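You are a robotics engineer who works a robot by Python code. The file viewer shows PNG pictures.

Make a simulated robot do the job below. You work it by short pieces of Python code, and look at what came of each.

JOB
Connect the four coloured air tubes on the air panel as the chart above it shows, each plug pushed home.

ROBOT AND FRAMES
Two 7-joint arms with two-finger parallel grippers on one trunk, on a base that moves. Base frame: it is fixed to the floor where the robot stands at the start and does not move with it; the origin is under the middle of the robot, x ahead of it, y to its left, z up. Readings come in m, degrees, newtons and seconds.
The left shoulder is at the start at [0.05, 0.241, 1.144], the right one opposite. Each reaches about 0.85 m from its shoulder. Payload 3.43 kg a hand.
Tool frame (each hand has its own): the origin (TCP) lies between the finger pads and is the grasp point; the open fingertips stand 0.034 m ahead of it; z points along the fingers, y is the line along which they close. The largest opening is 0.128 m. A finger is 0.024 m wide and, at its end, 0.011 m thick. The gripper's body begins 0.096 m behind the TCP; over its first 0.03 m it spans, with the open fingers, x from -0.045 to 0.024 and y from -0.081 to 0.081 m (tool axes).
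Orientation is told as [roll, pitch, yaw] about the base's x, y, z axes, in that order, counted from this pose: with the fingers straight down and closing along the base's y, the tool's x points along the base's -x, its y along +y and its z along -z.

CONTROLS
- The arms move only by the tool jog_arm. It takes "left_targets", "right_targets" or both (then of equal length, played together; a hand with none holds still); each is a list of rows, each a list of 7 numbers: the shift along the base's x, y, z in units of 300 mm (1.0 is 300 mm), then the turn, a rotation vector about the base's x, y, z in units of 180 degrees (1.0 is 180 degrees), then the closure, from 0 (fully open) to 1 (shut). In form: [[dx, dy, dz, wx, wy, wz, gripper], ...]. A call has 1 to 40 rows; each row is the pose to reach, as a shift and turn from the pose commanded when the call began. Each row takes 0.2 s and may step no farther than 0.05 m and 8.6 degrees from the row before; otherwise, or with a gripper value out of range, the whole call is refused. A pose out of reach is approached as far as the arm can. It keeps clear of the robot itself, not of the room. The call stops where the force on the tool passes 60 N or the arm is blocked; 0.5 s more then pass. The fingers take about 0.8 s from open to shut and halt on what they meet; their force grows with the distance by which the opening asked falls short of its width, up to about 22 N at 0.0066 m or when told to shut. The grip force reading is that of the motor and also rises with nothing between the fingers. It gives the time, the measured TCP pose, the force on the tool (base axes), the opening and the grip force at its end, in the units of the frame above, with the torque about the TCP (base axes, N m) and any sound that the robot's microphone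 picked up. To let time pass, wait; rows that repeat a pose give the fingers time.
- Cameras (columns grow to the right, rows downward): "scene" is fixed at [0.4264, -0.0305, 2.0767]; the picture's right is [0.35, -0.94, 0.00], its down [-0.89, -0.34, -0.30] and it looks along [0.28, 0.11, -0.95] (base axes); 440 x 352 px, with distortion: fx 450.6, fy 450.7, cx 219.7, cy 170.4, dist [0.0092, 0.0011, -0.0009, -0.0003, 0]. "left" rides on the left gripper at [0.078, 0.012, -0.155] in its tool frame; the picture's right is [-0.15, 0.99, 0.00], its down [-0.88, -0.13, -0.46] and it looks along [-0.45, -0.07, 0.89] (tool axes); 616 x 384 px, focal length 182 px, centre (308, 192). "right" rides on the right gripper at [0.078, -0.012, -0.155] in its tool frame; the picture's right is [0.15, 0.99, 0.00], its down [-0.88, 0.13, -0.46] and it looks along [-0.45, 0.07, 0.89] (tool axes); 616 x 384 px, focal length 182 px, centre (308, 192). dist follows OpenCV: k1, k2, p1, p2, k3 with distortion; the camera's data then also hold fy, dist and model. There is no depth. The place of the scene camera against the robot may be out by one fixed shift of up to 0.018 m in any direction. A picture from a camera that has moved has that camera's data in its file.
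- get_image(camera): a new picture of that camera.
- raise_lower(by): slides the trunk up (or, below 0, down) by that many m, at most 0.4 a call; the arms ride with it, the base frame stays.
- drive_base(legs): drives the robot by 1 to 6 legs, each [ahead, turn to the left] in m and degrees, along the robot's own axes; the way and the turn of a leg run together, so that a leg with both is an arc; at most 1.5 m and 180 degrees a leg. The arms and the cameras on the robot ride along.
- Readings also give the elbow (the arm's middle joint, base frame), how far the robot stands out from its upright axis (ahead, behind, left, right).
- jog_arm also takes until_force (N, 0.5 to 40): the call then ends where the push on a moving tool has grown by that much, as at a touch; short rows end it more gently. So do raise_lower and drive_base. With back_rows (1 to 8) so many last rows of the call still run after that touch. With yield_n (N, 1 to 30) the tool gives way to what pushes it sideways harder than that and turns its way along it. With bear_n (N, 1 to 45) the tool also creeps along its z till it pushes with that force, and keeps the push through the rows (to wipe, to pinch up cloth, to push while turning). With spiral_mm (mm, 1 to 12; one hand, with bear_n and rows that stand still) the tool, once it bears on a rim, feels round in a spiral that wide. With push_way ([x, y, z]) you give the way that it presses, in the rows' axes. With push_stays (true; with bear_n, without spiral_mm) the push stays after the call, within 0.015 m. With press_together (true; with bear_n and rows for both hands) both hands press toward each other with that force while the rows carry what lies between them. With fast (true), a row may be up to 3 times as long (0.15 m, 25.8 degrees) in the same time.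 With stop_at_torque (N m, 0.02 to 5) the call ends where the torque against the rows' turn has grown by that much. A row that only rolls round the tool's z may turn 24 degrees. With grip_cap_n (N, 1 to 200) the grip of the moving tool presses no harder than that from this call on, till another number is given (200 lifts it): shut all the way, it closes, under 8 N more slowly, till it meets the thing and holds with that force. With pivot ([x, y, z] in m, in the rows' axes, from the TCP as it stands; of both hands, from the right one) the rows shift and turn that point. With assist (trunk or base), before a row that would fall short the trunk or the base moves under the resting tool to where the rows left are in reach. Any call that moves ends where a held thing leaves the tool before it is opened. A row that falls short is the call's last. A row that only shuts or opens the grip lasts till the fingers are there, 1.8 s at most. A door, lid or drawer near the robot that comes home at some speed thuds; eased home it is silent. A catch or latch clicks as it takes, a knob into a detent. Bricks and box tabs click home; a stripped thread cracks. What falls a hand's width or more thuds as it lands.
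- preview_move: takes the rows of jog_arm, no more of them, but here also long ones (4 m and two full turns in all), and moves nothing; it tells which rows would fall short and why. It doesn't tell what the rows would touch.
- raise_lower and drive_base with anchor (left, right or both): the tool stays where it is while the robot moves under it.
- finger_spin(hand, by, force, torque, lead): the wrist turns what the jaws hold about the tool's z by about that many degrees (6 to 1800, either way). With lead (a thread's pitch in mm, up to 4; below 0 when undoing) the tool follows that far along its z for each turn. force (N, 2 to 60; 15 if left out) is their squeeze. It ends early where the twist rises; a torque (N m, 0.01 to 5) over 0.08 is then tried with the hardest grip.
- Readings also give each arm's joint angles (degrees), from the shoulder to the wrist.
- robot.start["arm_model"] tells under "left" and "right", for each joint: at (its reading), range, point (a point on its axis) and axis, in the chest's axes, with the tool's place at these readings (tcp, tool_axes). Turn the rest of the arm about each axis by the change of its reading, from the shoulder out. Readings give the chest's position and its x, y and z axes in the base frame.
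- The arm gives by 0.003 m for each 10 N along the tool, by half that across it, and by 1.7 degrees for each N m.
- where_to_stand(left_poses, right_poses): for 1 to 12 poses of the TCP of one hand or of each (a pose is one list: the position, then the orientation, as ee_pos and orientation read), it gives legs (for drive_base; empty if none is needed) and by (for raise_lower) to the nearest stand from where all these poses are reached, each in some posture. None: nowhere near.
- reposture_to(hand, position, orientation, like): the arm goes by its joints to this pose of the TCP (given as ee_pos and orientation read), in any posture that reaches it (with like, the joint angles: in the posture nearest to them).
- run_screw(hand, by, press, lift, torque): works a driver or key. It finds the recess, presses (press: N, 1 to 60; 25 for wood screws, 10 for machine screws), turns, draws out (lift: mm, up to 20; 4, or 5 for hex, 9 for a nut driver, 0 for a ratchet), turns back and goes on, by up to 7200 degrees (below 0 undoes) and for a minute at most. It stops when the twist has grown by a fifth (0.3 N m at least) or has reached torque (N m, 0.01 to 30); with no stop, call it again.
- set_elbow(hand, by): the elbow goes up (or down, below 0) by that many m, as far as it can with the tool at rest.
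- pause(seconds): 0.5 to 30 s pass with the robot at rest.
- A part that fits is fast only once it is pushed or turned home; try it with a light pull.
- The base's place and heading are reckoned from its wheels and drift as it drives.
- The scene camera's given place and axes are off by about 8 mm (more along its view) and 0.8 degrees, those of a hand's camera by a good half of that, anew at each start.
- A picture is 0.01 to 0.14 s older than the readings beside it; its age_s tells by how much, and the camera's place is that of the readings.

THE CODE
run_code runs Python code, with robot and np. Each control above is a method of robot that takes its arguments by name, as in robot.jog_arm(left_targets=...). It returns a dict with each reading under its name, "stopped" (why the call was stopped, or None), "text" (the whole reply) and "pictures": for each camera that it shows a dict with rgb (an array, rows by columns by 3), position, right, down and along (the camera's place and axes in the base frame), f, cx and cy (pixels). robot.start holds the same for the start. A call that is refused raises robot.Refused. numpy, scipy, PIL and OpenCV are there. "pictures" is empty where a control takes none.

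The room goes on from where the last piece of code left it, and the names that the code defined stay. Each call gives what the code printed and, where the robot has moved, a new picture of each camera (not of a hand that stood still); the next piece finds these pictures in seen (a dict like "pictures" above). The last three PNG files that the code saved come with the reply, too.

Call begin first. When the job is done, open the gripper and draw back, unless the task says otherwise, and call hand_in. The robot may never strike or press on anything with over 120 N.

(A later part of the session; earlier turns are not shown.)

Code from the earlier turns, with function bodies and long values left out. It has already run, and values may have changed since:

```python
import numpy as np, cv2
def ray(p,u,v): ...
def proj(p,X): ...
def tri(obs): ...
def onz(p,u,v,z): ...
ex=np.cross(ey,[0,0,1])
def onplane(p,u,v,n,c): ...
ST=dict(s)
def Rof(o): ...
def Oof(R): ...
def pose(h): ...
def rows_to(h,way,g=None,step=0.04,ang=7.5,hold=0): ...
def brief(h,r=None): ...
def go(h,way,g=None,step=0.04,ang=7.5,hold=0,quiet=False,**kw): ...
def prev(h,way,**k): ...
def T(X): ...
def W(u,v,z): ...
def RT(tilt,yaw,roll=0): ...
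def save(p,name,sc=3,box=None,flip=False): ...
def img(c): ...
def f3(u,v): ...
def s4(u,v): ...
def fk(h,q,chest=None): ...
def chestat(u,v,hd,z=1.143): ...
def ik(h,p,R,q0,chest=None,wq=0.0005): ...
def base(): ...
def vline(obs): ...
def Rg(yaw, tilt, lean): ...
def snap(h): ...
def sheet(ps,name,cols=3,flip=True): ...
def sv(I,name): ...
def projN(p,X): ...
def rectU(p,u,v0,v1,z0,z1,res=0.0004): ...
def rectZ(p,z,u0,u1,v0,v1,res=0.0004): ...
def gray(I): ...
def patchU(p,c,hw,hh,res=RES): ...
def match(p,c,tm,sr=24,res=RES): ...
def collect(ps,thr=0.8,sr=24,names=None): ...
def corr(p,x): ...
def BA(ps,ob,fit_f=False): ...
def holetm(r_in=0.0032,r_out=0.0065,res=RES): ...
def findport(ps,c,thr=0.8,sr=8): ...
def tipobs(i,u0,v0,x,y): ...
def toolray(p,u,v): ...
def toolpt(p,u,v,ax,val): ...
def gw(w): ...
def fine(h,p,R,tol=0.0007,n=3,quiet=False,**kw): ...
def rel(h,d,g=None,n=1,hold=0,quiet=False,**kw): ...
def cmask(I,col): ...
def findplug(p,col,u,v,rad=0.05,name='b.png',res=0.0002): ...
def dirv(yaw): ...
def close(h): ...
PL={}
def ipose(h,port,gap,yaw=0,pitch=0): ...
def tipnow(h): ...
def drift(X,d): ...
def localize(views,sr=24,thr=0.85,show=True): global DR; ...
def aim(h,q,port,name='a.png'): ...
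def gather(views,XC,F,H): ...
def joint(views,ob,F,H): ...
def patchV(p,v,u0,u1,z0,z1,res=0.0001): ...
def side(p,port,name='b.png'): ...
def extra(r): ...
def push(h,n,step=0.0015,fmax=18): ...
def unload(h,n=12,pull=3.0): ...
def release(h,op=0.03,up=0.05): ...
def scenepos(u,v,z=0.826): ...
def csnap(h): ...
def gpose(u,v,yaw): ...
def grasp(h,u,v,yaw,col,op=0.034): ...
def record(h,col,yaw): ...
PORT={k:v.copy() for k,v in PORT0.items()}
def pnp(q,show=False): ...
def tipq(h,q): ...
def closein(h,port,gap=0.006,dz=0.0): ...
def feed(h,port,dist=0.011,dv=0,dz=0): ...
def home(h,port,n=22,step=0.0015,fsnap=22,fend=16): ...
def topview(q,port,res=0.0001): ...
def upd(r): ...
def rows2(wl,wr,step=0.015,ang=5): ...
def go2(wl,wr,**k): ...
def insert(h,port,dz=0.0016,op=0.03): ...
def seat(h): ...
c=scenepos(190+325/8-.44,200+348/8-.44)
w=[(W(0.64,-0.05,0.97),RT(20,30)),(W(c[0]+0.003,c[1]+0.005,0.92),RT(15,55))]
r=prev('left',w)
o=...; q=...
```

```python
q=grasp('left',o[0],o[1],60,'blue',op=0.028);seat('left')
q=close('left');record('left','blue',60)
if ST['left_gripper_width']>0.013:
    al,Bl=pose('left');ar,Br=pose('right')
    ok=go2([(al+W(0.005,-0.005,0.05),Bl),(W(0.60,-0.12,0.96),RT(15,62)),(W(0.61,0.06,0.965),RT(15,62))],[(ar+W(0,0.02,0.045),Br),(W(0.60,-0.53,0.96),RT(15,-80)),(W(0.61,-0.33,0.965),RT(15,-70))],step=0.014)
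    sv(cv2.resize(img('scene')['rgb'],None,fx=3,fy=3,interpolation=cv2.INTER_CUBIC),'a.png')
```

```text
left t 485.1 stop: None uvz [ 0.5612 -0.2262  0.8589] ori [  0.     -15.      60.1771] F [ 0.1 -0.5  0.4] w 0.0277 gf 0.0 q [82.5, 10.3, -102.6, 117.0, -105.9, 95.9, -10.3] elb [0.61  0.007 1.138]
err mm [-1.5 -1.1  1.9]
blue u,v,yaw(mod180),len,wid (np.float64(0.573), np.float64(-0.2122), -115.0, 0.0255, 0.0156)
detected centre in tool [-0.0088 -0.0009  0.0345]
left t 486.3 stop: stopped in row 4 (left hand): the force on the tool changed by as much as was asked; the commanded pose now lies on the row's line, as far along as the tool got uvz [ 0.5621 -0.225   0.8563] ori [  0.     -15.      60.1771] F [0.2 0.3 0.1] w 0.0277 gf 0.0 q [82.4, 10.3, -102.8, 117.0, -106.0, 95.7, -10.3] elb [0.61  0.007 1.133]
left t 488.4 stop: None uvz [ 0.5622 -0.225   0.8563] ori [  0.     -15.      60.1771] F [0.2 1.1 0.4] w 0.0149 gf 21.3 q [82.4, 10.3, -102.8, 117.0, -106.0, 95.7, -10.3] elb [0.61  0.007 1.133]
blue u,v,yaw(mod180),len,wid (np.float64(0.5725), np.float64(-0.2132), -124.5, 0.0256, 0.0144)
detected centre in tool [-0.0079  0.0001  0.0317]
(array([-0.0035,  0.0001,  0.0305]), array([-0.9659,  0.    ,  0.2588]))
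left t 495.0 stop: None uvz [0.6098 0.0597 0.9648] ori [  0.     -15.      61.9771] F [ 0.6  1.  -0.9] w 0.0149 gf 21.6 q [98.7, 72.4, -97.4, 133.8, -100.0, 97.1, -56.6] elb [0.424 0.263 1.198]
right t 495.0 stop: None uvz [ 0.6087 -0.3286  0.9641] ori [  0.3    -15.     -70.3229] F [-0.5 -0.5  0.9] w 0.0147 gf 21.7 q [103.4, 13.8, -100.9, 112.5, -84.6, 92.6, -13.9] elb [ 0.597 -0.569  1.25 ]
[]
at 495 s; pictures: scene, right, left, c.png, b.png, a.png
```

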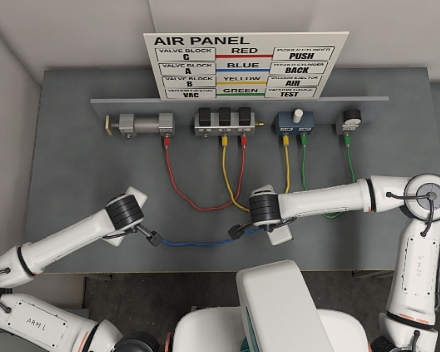

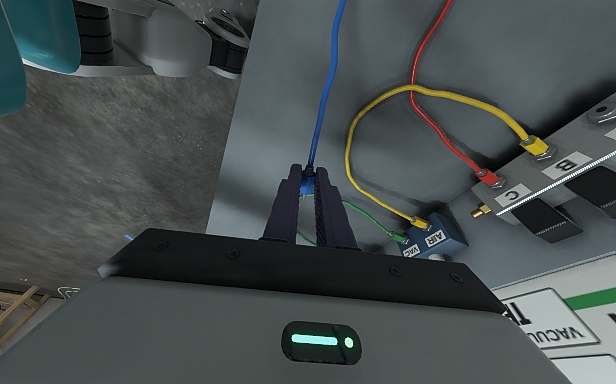

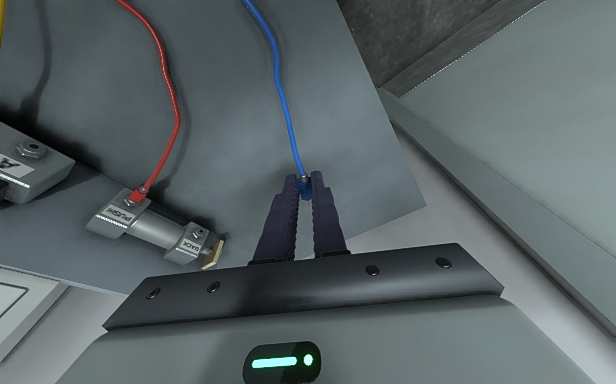

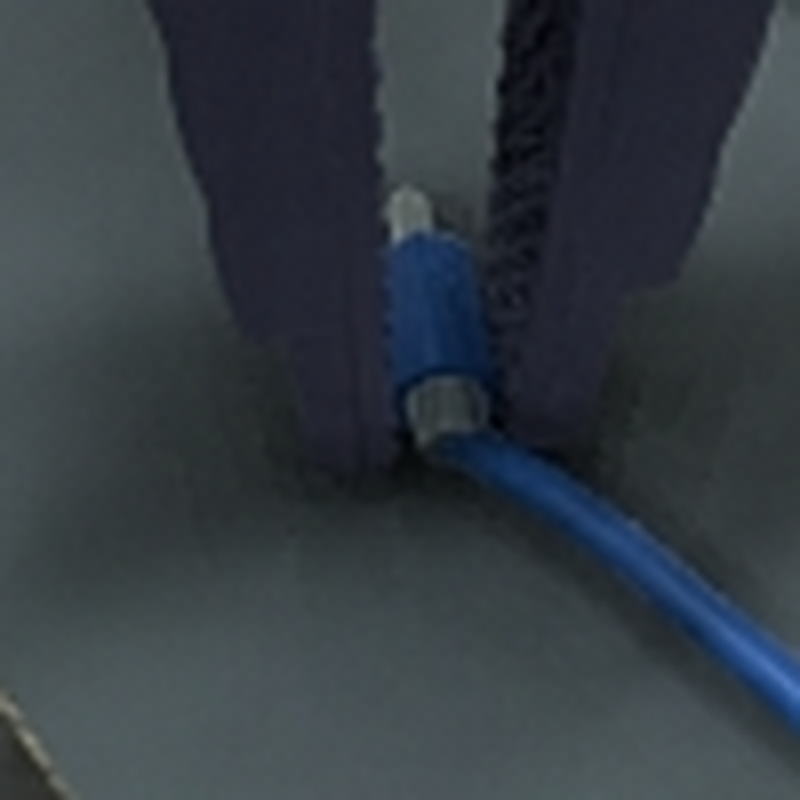

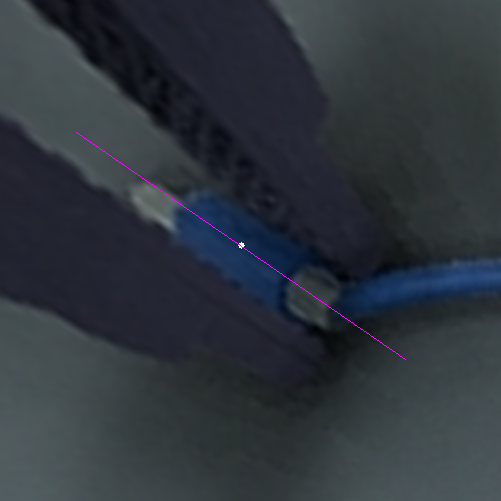

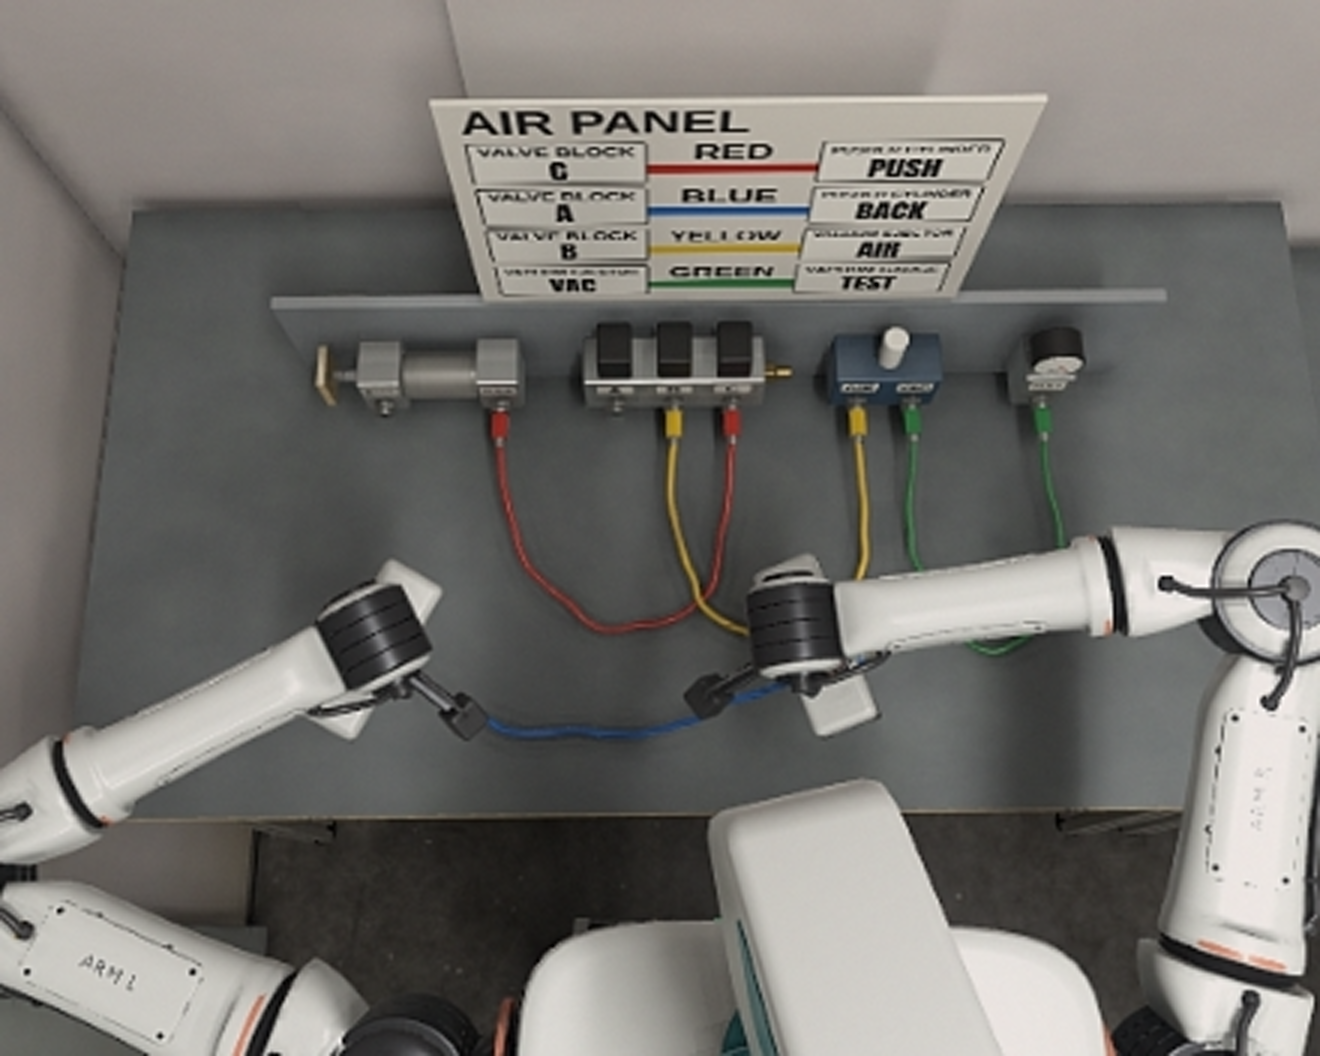

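```python
for h,port in (('right','A'),('left','BACK')):
    p,R=ipose(h,PORT[port],-0.022,yaw=0.6);print(h,ik(h,p,R,np.array(ST[h+'_joint angles'])))
p,R=ipose('right',PORT['A'],0.03,yaw=0.6)
ok=go2([(W(0.67,0.14,0.96),RT(15,52)),(W(0.72,0.16,0.945),RT(15,42)),(W(0.75,0.155,0.93),RT(15,35))],[(W(0.68,-0.20,0.96),RT(15,-35)),(W(0.76,-0.145,0.94),RT(15,-8)),(p,R)],step=0.012,ang=4)
if ok:
    q=pnp(csnap('right'),True);aim('right',q,'A')
    prev('right',[(p+0.055*ex,R)],step=0.005)
```

```text
right (array([  84.,  -23.,  -90.,   29., -107.,   75., -127.]), 0.0054, 1.7, array([ 0.575, -0.372,  1.152]))
left (array([  86.,   52.,  -93.,   80.,  -99.,   70., -149.]), 0.0, 0.0, array([0.514, 0.205, 1.167]))
left t 501.0 stop: None uvz [0.7494 0.1554 0.9303] ori [ -0.2    -14.8     35.1771] F [-0.1  0.1 -1. ] w 0.0149 gf 22.3 q [91.9, 70.1, -96.9, 100.4, -104.0, 79.0, -111.7] elb [0.433 0.259 1.188]
right t 501.0 stop: None uvz [ 0.7948 -0.1417  0.9046] ori [ -0.3    -15.2      0.8771] F [-0.   0.2  0.3] w 0.0147 gf 22.1 q [90.0, -17.2, -102.7, 49.7, -96.1, 74.4, -112.4] elb [ 0.591 -0.402  1.179]
[]
pnp rot [ 0.08 -0.    0.05] t [-0.3  0.9  0.4] ['VAC', 'AIR', 'C', 'BACK', 'hBACK'] rms 0.04
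tip [ 0.8332 -0.1394  0.8753] port [ 0.8631 -0.14    0.8735] hole seen [ 0.8631 -0.14    0.8735] 0.83
right hand would fall short: row 2, 3, 4, 5, 6, 7, 8, 9, 10, 11 (row 2: the arm would meet the robot's body; short by 0.005 m and 0.0 degrees; no clear posture reaches the last pose from here; it does with the base 0.1 m ahead and 0.0 to the left; it does with the tool turned by [13.0, -6.0, 3.0] degrees about the base axes; with assist the robot looks for a place from which the rows are in reach)
at 501 s; pictures: scene, right, left, a.png
```

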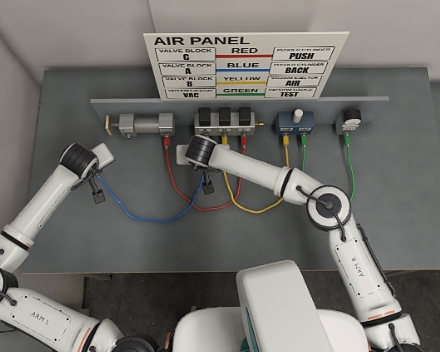

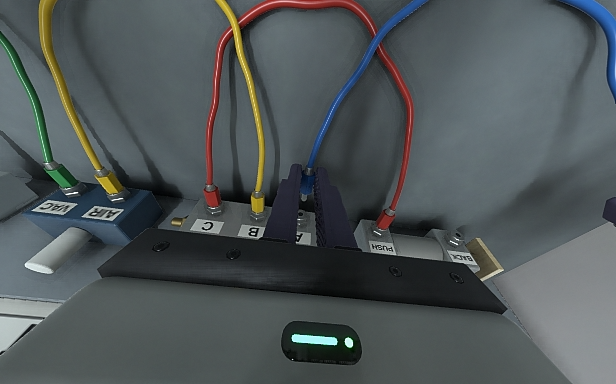

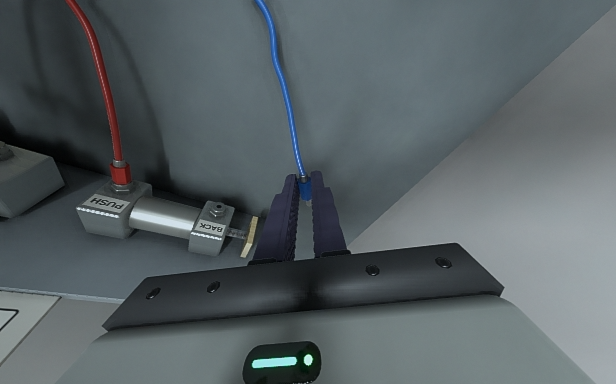

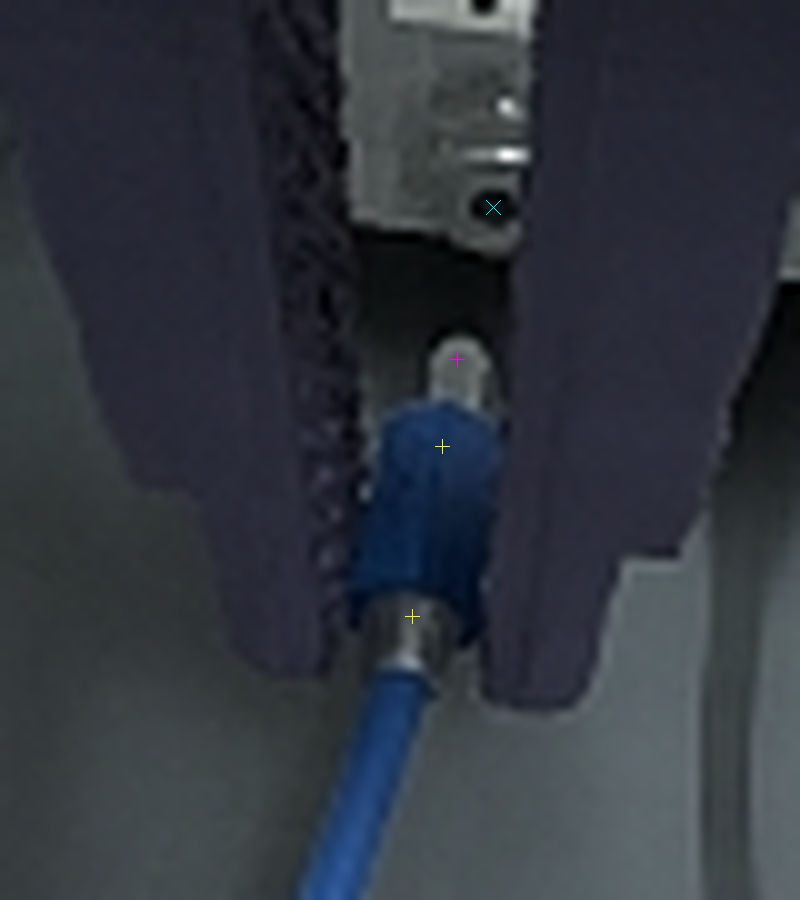

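```python
rel('right',W(-0.01,0,0),n=2,quiet=True)
r=upd(robot.drive_base(legs=[[0,14]],anchor='both'));print(extra(r),base());brief('left',r);brief('right',r)
vs=[csnap('right'),csnap('left')]
localize(vs,sr=24)
p,R=ipose('right',PORT['A'],0.03,yaw=0.6)
go('right',[(p,R)],step=0.005,hold=2);vs.append(csnap('right'));localize(vs,sr=14)
q=pnp(csnap('right'),True);aim('right',q,'A')
prev('right',[(p+0.06*ex,R)],step=0.005)
```

```text
[] (array([ 0.2508, -0.2676]), np.float64(13.2))
left t 505.1 stop: None uvz [0.7495 0.1556 0.9305] ori [  0.     -14.8     35.1771] F [-0.1  0.1 -0.3] w 0.0149 gf 22.4 q [89.8, 45.5, -95.8, 85.0, -102.9, 77.1, -116.4] elb [0.422 0.236 1.187]
right t 505.1 stop: None uvz [ 0.7849 -0.1406  0.9037] ori [ -0.2    -14.9      0.9771] F [ 0.9 -0.1 -0.4] w 0.0147 gf 22.3 q [92.5, 5.0, -105.4, 74.1, -98.5, 74.3, -96.0] elb [ 0.661 -0.427  1.204]
drift mm,deg [-0.3  5.8] 0.22 [('VAC', (0.3, -0.5)), ('AIR', (0.4, -0.4)), ('PUSH', (-0.1, 0.1)), ('BACK', (-0.3, 0.1)), ('hBACK', (0.1, -0.5)), ('hBACK', (-0.5, 0.1))]
right t 506.4 stop: None uvz [ 0.7953 -0.14    0.9031] ori [ -0.3    -14.9      0.3771] F [-0.4  0.3  1. ] w 0.0147 gf 21.9 q [92.1, 4.2, -105.2, 70.9, -98.1, 74.1, -97.9] elb [ 0.66  -0.421  1.2  ]
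drift mm,deg [-1.   6.8] 0.27 [('VAC', (0.9, -0.7)), ('AIR', (1.0, -0.6)), ('PUSH', (0.8, -0.2)), ('BACK', (0.6, -0.2)), ('VAC', (-0.3, 0.2)), ('AIR', (-0.2, 0.2)), ('C', (-0.4, 0.1)), ('BACK', (-0.5, -0.1)), ('hBACK', (0.4, -0.2)), ('hA', (-0.4, 0.1)), ('hBACK', (-0.4, -0.1))]
pnp rot [-0.02  0.02  0.03] t [ 0.2 -0.5  0. ] ['VAC', 'AIR', 'C', 'BACK', 'hA', 'hBACK'] rms 0.04
tip [ 0.8344 -0.1375  0.8742] port [ 0.8627 -0.1383  0.8735] hole seen [ 0.8627 -0.1383  0.8734] 0.86
every row is in reach
at 506 s; pictures: scene, a.png
```

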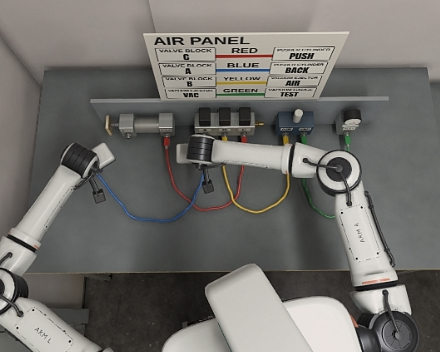

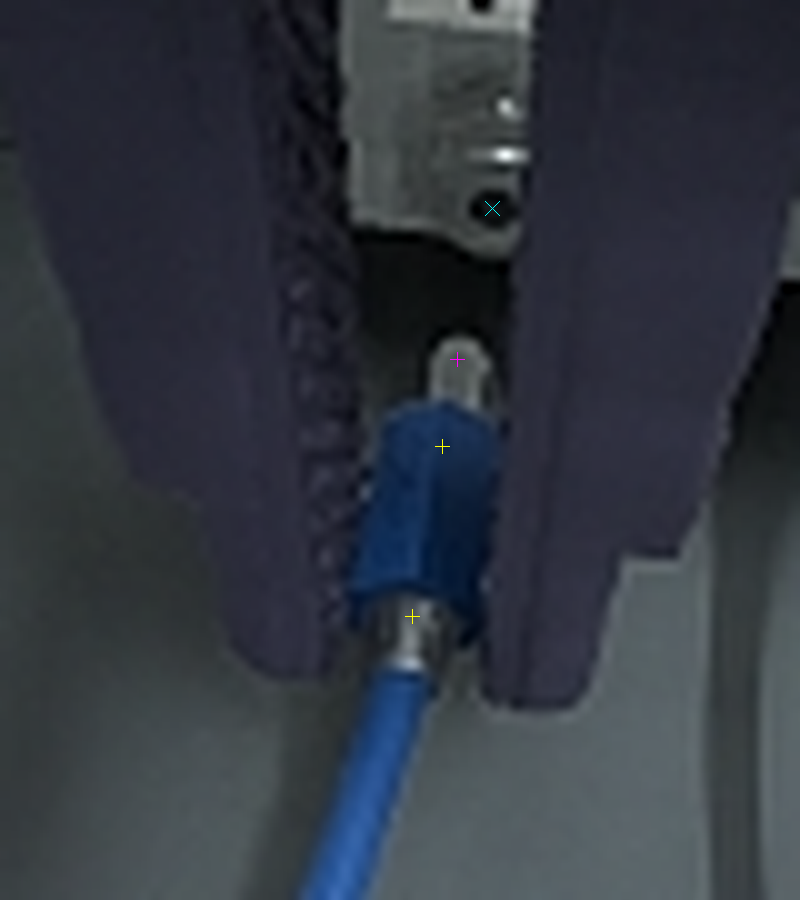

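```python
ct,dt=PL['right'];PL['right']=(np.array([ct[0],0.0,ct[2]]),np.array([-np.cos(np.radians(13)),0,np.sin(np.radians(13))]))
p,R=ipose('right',PORT['A'],0.03,yaw=0.7)
go('right',[(p,R)],step=0.005,ang=1,hold=2)
sn=insert('right','A',dz=0.0015,op=0.028)
if sn:
    q=pnp(csnap('right'));sv(np.hstack([topview(q,'A'),topview(q,'B'),topview(q,'C')]),'b.png')
```

```text
right t 507.2 stop: None uvz [ 0.7945 -0.1381  0.9038] ori [  0.1    -13.2      0.7771] F [ 0.1 -0.1  0. ] w 0.0147 gf 22.0 q [91.7, 4.1, -104.4, 69.5, -96.6, 74.4, -99.9] elb [ 0.66  -0.421  1.199]
pnp rot [-0.02  0.01 -0.  ] t [ 0.2  1.3 -0.2] ['VAC', 'AIR', 'hBACK'] rms 0.06
move mm [25.1 -2.   1. ]
pnp rot [0.16 0.04 0.03] t [ 0.1  0.5 -0.4] ['VAC', 'AIR', 'B', 'C', 'PUSH', 'BACK', 'hBACK'] rms 0.06
tip [ 0.8581 -0.1376  0.8758] port [ 0.8627 -0.1383  0.8735] hole seen [ 0.8627 -0.1385  0.8753] 0.52
tip-port mm [-4.6  0.6  2.3] F [-0.3 -0.5  0.2]
right t 512.2 stop: None uvz [ 0.8284 -0.1397  0.9027] ori [  0.2    -12.6      0.8771] F [-4.4  0.7 -1.8] w 0.0147 gf 21.6 q [90.3, 2.2, -103.4, 59.0, -94.7, 74.1, -108.9] elb [ 0.654 -0.411  1.189]
[]
pnp rot [0.05 0.03 0.05] t [0.3 0.3 0.4] ['AIR', 'B', 'C', 'PUSH', 'BACK', 'hBACK'] rms 0.05
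tip [ 0.8669 -0.1382  0.8733] port [ 0.8627 -0.1383  0.8735] hole seen None 0
tip-port mm [ 4.2  0.1 -0.2]
0 tip-port [ 6.3 -0.9 -0.3] F [-3.5  0.2 -2.1] w 0.0147 []
1 tip-port [ 7.6 -1.  -0.5] F [-4.3  0.8 -1.9] w 0.0147 []
2 tip-port [ 7.6 -1.  -0.6] F [-5.   0.9 -1.8] w 0.0147 []
3 tip-port [ 7.4 -2.4  1. ] F [-7.4  1.1 -1.4] w 0.0147 []
4 tip-port [ 7.9 -2.4  1.1] F [-7.5  1.2 -2.3] w 0.0147 []
5 tip-port [ 8.4 -1.8 -1.1] F [-10.1  -2.4   0.4] w 0.0147 []
6 tip-port [ 9.6 -2.1 -1.3] F [-13.3  -2.6   1.5] w 0.0147 []
7 tip-port [13.  -1.1 -1. ] F [-10.2   0.5   1.4] w 0.0147 ['heard: snap']
8 tip-port [14.1 -1.1 -1.1] F [-9.9  0.8 -0.1] w 0.0147 []
9 tip-port [14.1 -1.1 -1. ] F [-13.4  -1.1   0.7] w 0.0147 []
10 tip-port [14.1 -1.1 -1.1] F [-14.7  -1.3  -0.2] w 0.0147 []
11 tip-port [14.2 -1.1 -1.1] F [-18.7  -3.1   0.4] w 0.0147 []
tip [ 0.8764 -0.1381  0.8733] port [ 0.8627 -0.1383  0.8735] hole seen None 0
snap True tip-port mm [13.7  0.2 -0.2]
 back 0 tip [ 0.8768 -0.1393  0.8724] F [-13.3  -2.5   0.6] []
 back 1 tip [ 0.8768 -0.1393  0.8725] F [-7.3 -1.8  0.2] []
 back 2 tip [ 0.8768 -0.1393  0.8725] F [-2.9 -0.1 -1.6] []
 back 3 tip [ 0.8768 -0.1394  0.8725] F [-2.   0.3 -3.5] []
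 back 4 tip [ 0.8768 -0.1394  0.8726] F [-0.4  0.8 -3.5] []
 back 5 tip [ 0.8763 -0.1398  0.8732] F [ 3.8  1.  -4.2] []
right t 527.4 stop: None uvz [ 0.8375 -0.1396  0.9046] ori [  0.3    -13.3      0.9771] F [0.3 0.2 0. ] w 0.0285 gf 0.1 q [90.2, 1.7, -103.4, 57.2, -95.1, 73.7, -110.1] elb [ 0.656 -0.407  1.19 ]
[]
right t 529.2 stop: None uvz [ 0.8269 -0.141   0.9537] ori [  0.4    -13.2      0.7771] F [ 0.2 -0.2  0.1] w 0.0285 gf 0.0 q [95.3, 3.7, -101.1, 62.7, -92.9, 78.3, -107.8] elb [ 0.657 -0.415  1.219]
[]
at 529 s; pictures: scene, right, a.png, b.png
```

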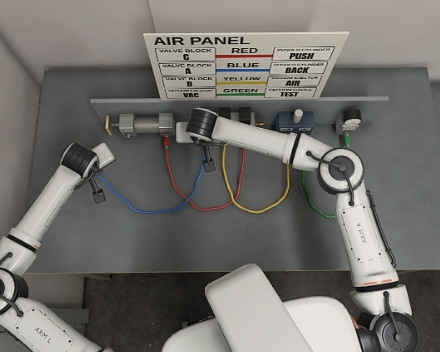

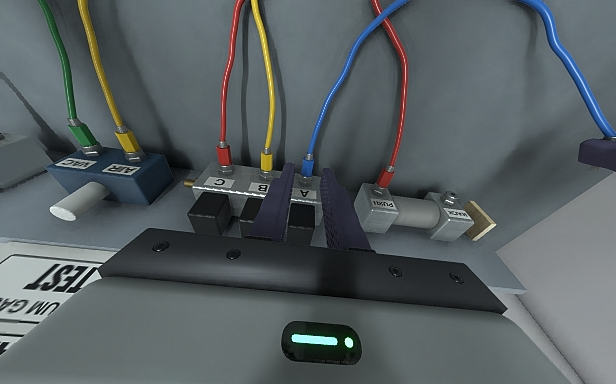

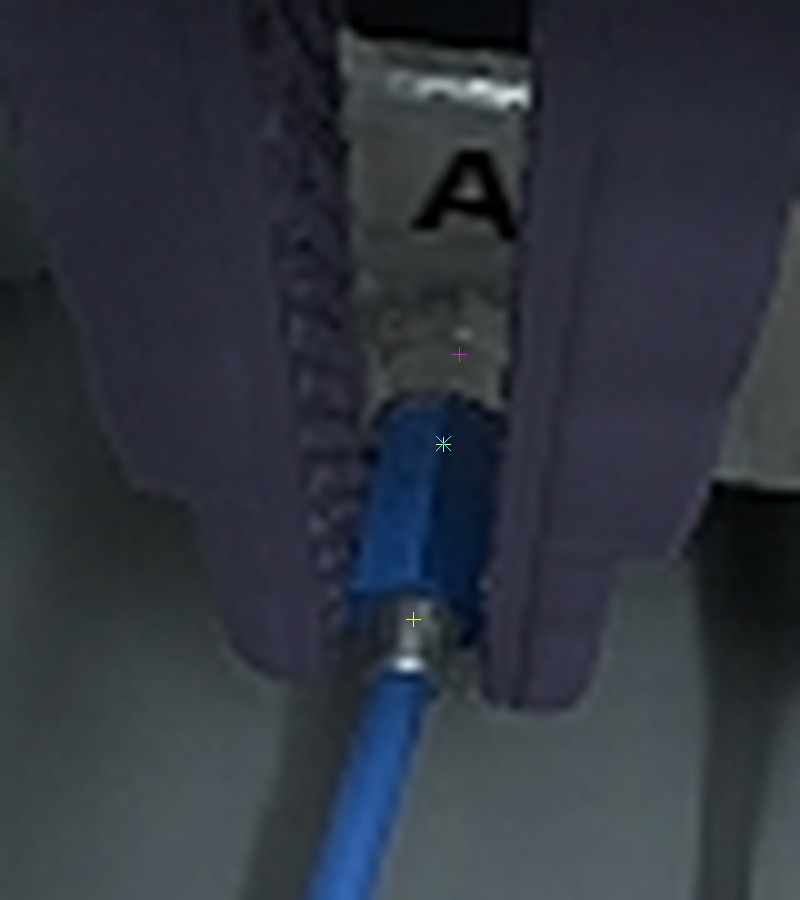

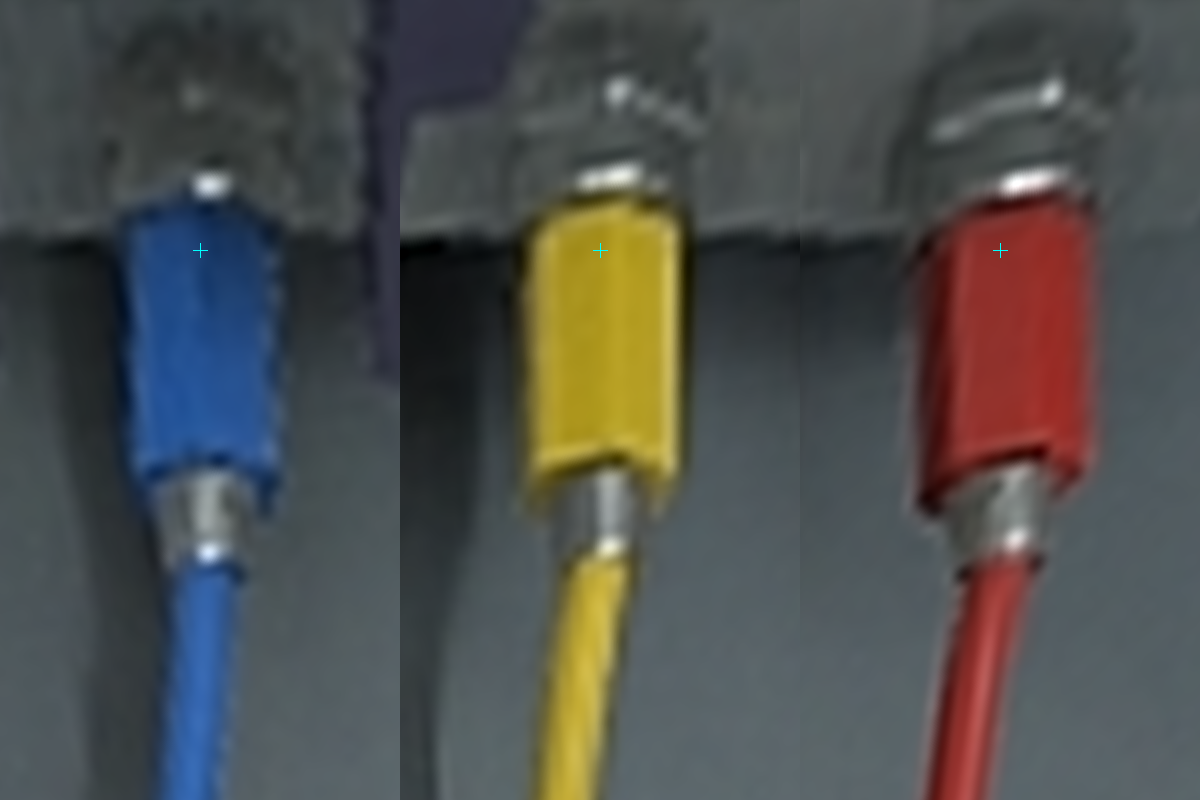

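```python
go('right',[(W(0.79,-0.18,0.99),RT(18,0)),(W(0.74,-0.36,1.0),RT(25,0))],step=0.025,g=gw(0.04))
PL['left'][0][1]=0.0009
p,R=ipose('left',PORT['BACK'],0.03,yaw=0.7)
w=[(W(0.775,0.10,0.912),RT(15,12)),(p,R)]
r=prev('left',w+[(p+0.06*ex,R)],step=0.008,ang=3)
if 'every row' in r['text']:
    go('left',w,step=0.008,ang=3,hold=2)
    q=pnp(csnap('left'),True);aim('left',q,'BACK')
```

```text
right t 531.8 stop: None uvz [ 0.7386 -0.3598  0.9982] ori [  0.     -24.7      0.2771] F [0.3 0.8 0.1] w 0.0398 gf 0.1 q [109.1, 48.7, -107.0, 125.9, -106.3, 80.5, -88.4] elb [ 0.611 -0.657  1.258]
every row is in reach
left t 534.7 stop: None uvz [0.7941 0.0791 0.9028] ori [  0.1    -15.1      0.5771] F [ 0.   0.  -0.1] w 0.0149 gf 22.0 q [85.8, 36.4, -94.8, 78.1, -99.8, 69.1, -148.5] elb [0.461 0.205 1.174]
pnp rot [-0.03  0.02  0.03] t [ 0.4 -0.2 -0.3] ['A', 'B', 'C', 'PUSH'] rms 0.08
tip [0.8306 0.0795 0.8738] port [0.8595 0.0802 0.8741] hole seen [0.8595 0.0794 0.8739] 0.78
at 535 s; pictures: scene, right, left, a.png
```

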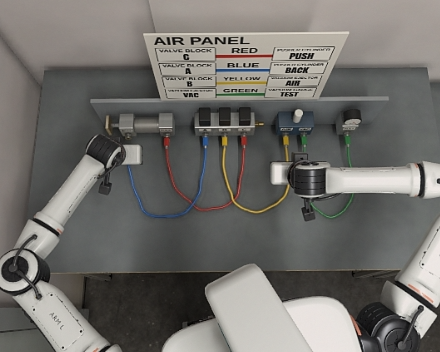

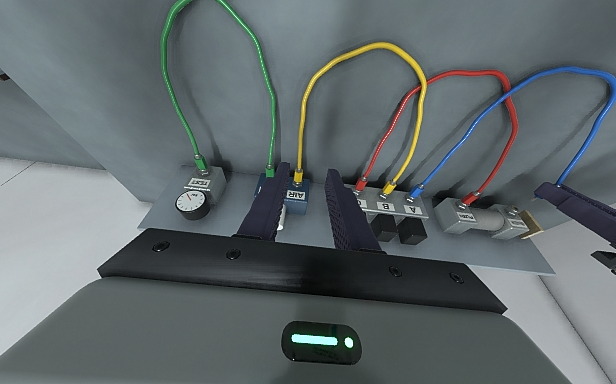

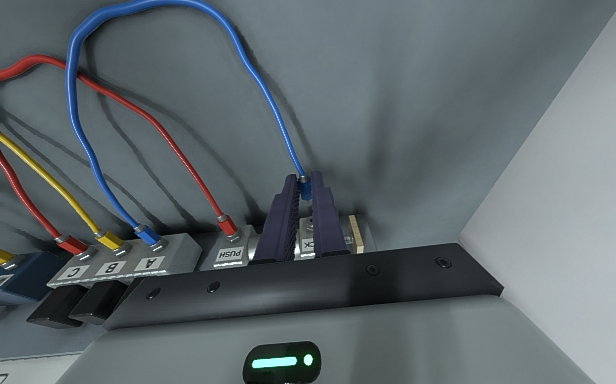

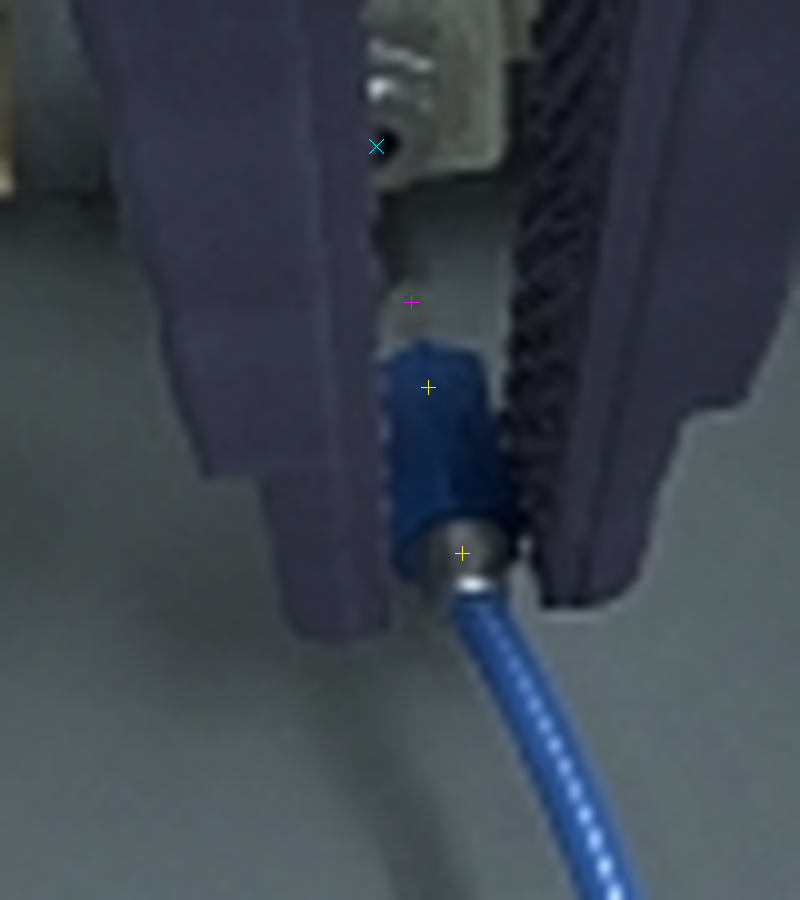

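```python
ct,dt=PL['left'];PL['left']=(ct+0.0006*dt,dt)
PORT['BACK']=PORT['BACK']+[0,-0.0003,0]
sn=insert('left','BACK',dz=0.0014)
if sn:
    q=pnp(csnap('left'));sv(np.hstack([topview(q,'BACK'),topview(q,'PUSH'),topview(q,'A')]),'b.png')
```

```text
pnp rot [-0.03  0.01  0.03] t [ 0.4 -0.2 -0.3] ['A', 'B', 'C', 'PUSH'] rms 0.08
move mm [23.3  0.4  1.7]
pnp rot [-0.07 -0.01 -0.13] t [0.2 0.4 0.2] ['A', 'B', 'C', 'PUSH'] rms 0.07
tip [0.8551 0.0797 0.8749] port [0.8595 0.0799 0.8741] hole seen [0.8595 0.0794 0.8754] 0.85
tip-port mm [-4.3 -0.3  0.8] F [ 0.3 -0.6 -0.4]
left t 539.7 stop: None uvz [0.8268 0.0808 0.9036] ori [  0.     -14.7      0.4771] F [-4.  -0.7 -1.2] w 0.0149 gf 22.2 q [85.4, 30.0, -93.7, 66.2, -97.5, 69.5, -154.6] elb [0.487 0.177 1.166]
[]
pnp rot [-0.05  0.02 -0.06] t [-0.1  0.  -0.7] ['A', 'B', 'C', 'PUSH'] rms 0.08
tip [0.864  0.0797 0.8742] port [0.8595 0.0799 0.8741] hole seen None 0
tip-port mm [ 4.5 -0.2  0.1]
0 tip-port [4.4 1.5 1.3] F [-5.3 -0.6 -2.9] w 0.0149 []
1 tip-port [5.9 0.8 0.6] F [-4.3  0.2 -1.4] w 0.0149 []
2 tip-port [7.5 1.3 0.1] F [-6.3 -0.9 -0.7] w 0.0149 []
3 tip-port [ 8.8  1.5 -0.3] F [-8.5 -0.7 -0.7] w 0.0149 []
4 tip-port [9.  1.1 0.6] F [-10.2  -1.1  -0.3] w 0.0149 []
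5 tip-port [9.6 1.1 1.8] F [-12.1   0.2   0. ] w 0.0149 []
6 tip-port [12.2  1.2 -0.1] F [-10.  -0.  -1.] w 0.0149 ['heard: snap']
7 tip-port [13.3  1.2  0.7] F [-10.   -1.3  -0.6] w 0.0149 []
8 tip-port [13.7  1.2  0.7] F [-12.4   0.5   0.5] w 0.0149 []
9 tip-port [13.6  1.2  0.7] F [-14.9   0.3   0.2] w 0.0149 []
10 tip-port [14.5  1.6  1.5] F [-20.1  -0.6   1.7] w 0.0149 []
tip [0.8736 0.0799 0.8741] port [0.8595 0.0799 0.8741] hole seen [0.8595 0.0819 0.8715] 0.34
snap True tip-port mm [14.1 -0.  -0.1]
 back 0 tip [0.874  0.0816 0.8757] F [-13.1  -0.2   0.5] []
 back 1 tip [0.874  0.0816 0.8757] F [-8.6 -1.3 -1.6] []
 back 2 tip [0.874  0.0817 0.8746] F [-1.1 -2.  -3.5] []
 back 3 tip [0.8739 0.0817 0.8746] F [ 2.  -3.  -2.7] []
 back 4 tip [0.8739 0.0817 0.8747] F [ 4.5 -1.9 -3.8] []
left t 553.2 stop: None uvz [0.8362 0.0804 0.9034] ori [ -0.2    -14.7      0.5771] F [-0.6 -0.3  0.1] w 0.0299 gf 0.0 q [85.2, 28.2, -93.3, 62.6, -97.0, 69.4, -156.6] elb [0.491 0.172 1.169]
[]
left t 554.9 stop: None uvz [0.8235 0.0811 0.9557] ori [ -0.2    -14.7      0.5771] F [ 1.2 -0.6  0.1] w 0.0299 gf 0.1 q [90.0, 31.3, -91.9, 68.4, -95.6, 74.7, -154.5] elb [0.481 0.185 1.19 ]
[]
at 555 s; pictures: scene, left, a.png, b.png
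```

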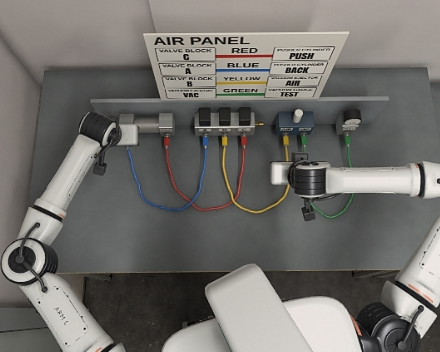

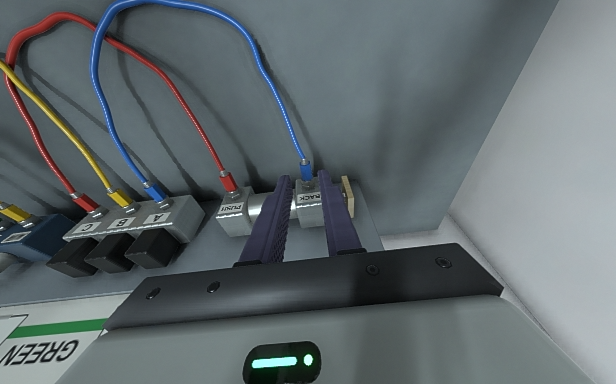

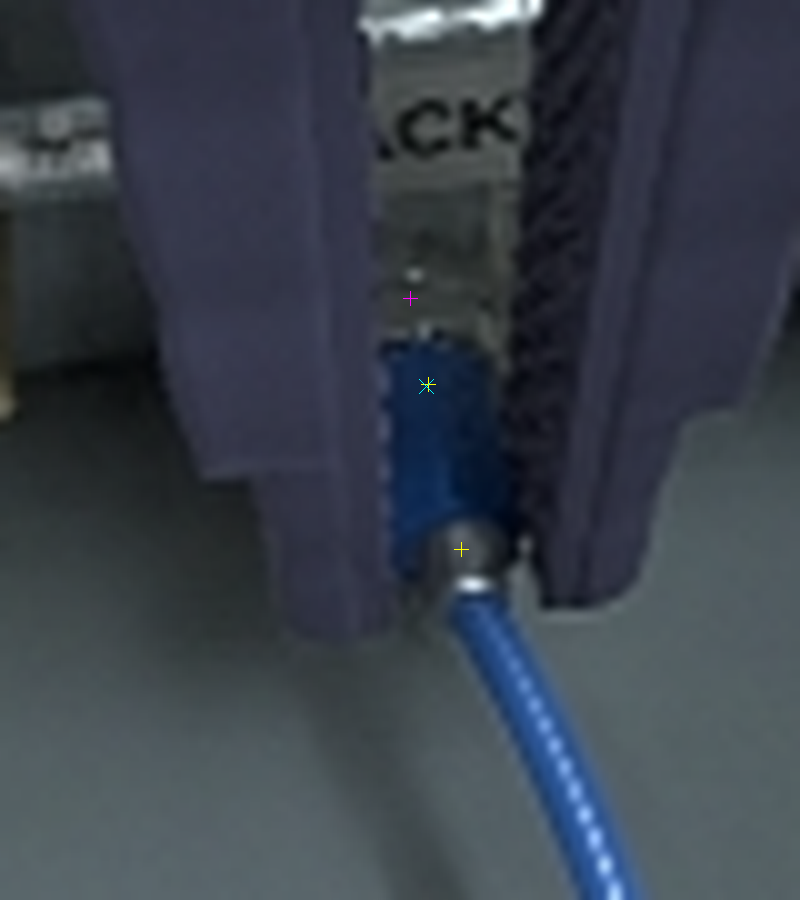

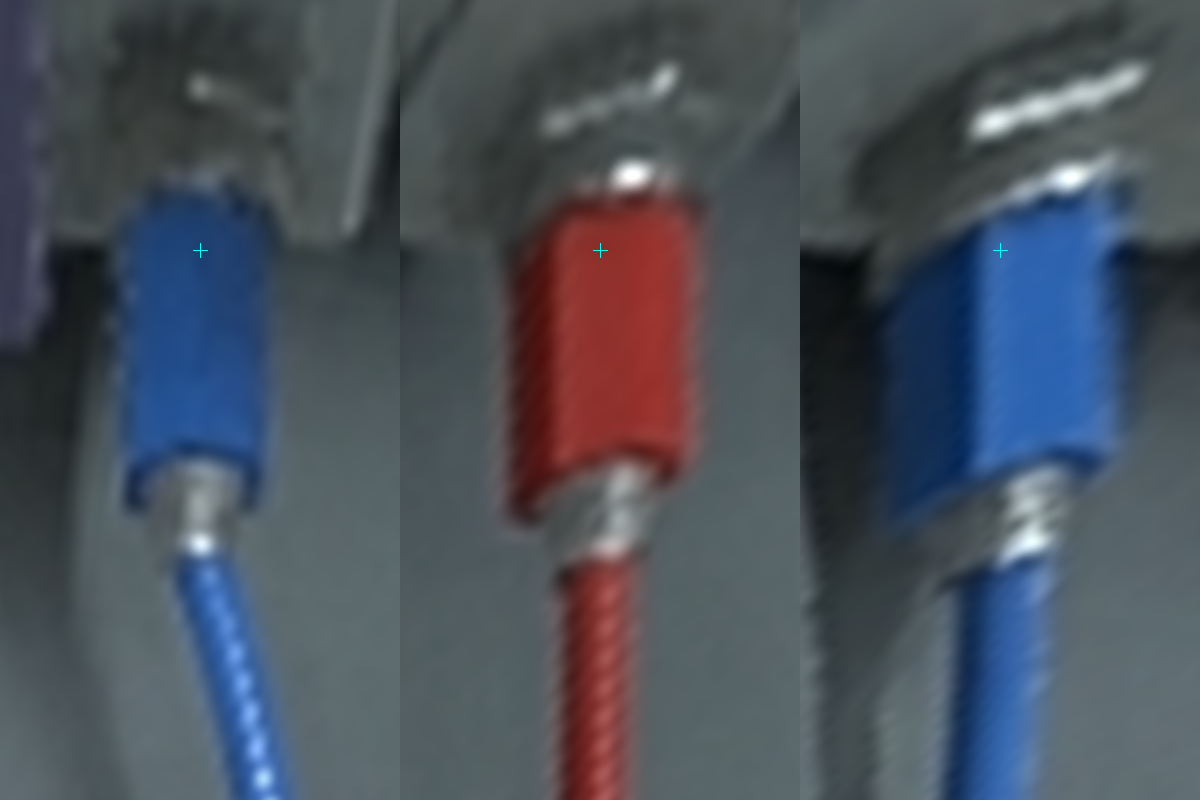

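```python
w=[(W(0.78,0.07,1.0),RT(18,10)),(W(0.68,0.05,1.04),RT(25,25))]
r=prev('left',w)
if 'every row' in r['text']: go('left',w,step=0.02,hold=1);rel('left',[0,0,0],g=0.0,hold=3,quiet=True)
rel('right',[0,0,0],g=0.0,hold=3,quiet=True)
w=[(W(0.74,-0.33,1.08),RT(50,10)),(W(0.76,-0.30,1.15),RT(75,15))]
r=prev('right',w)
if 'every row' in r['text']:
    go('right',w,step=0.02,ang=5,hold=2)
    q=csnap('right');sv(rectU(q,0.932,0.02,-0.48,1.30,0.96,0.0004),'a.png')
```

```text
every row is in reach
left t 557.5 stop: None uvz [0.6817 0.0496 1.041 ] ori [  0.3    -25.8     24.9771] F [0.2 0.2 0.4] w 0.0299 gf 0.1 q [100.5, 48.5, -90.4, 117.9, -105.8, 89.6, -99.1] elb [0.408 0.244 1.231]
right hand would fall short: row 8 (row 8: joint 4 at its end (1 is at the shoulder); short by 0.009 m and 3.0 degrees; the last pose is in reach with the trunk moved by -0.05 m; with assist the robot looks for a place from which the rows are in reach)
at 562 s; pictures: scene, right, left
```

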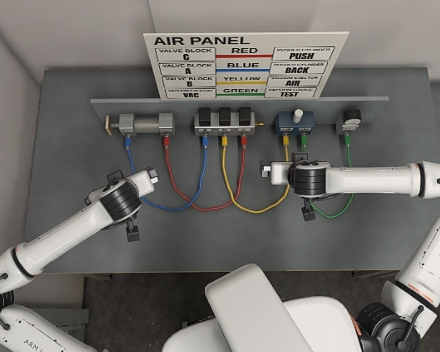

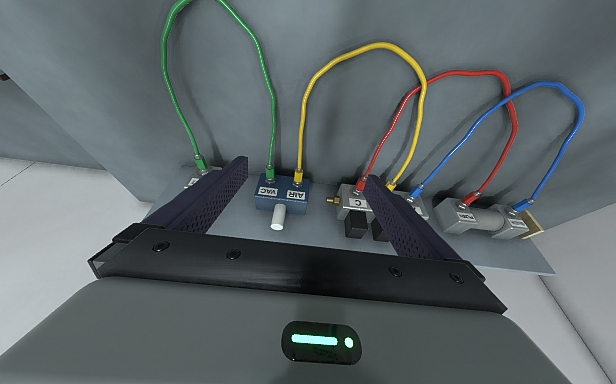

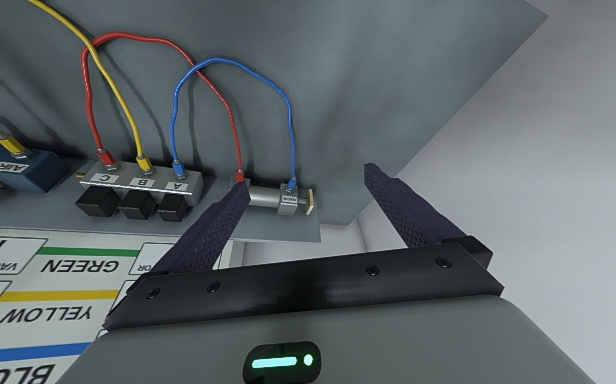

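```python
for w in ([(W(0.78,-0.28,1.08),RT(45,0)),(W(0.80,-0.25,1.17),RT(65,-10))],[(W(0.78,-0.28,1.08),RT(45,0)),(W(0.79,-0.25,1.18),RT(55,-5))]):
    r=prev('right',w)
    if 'every row' in r['text']:
        go('right',w,step=0.02,ang=5,hold=2)
        q=csnap('right');sv(rectU(q,0.932,0.02,-0.48,1.30,0.96,0.0004),'a.png');break
```

```text
every row is in reach
right t 564.6 stop: None uvz [ 0.7972 -0.2523  1.1698] ori [  0.2    -65.2    -10.3229] F [ 0.1 -0.8 -0.4] w 0.1277 gf 0.1 q [120.4, 17.9, -105.5, 114.0, -124.5, 102.3, -66.1] elb [ 0.629 -0.505  1.342]
at 565 s; pictures: scene, right, a.png
```

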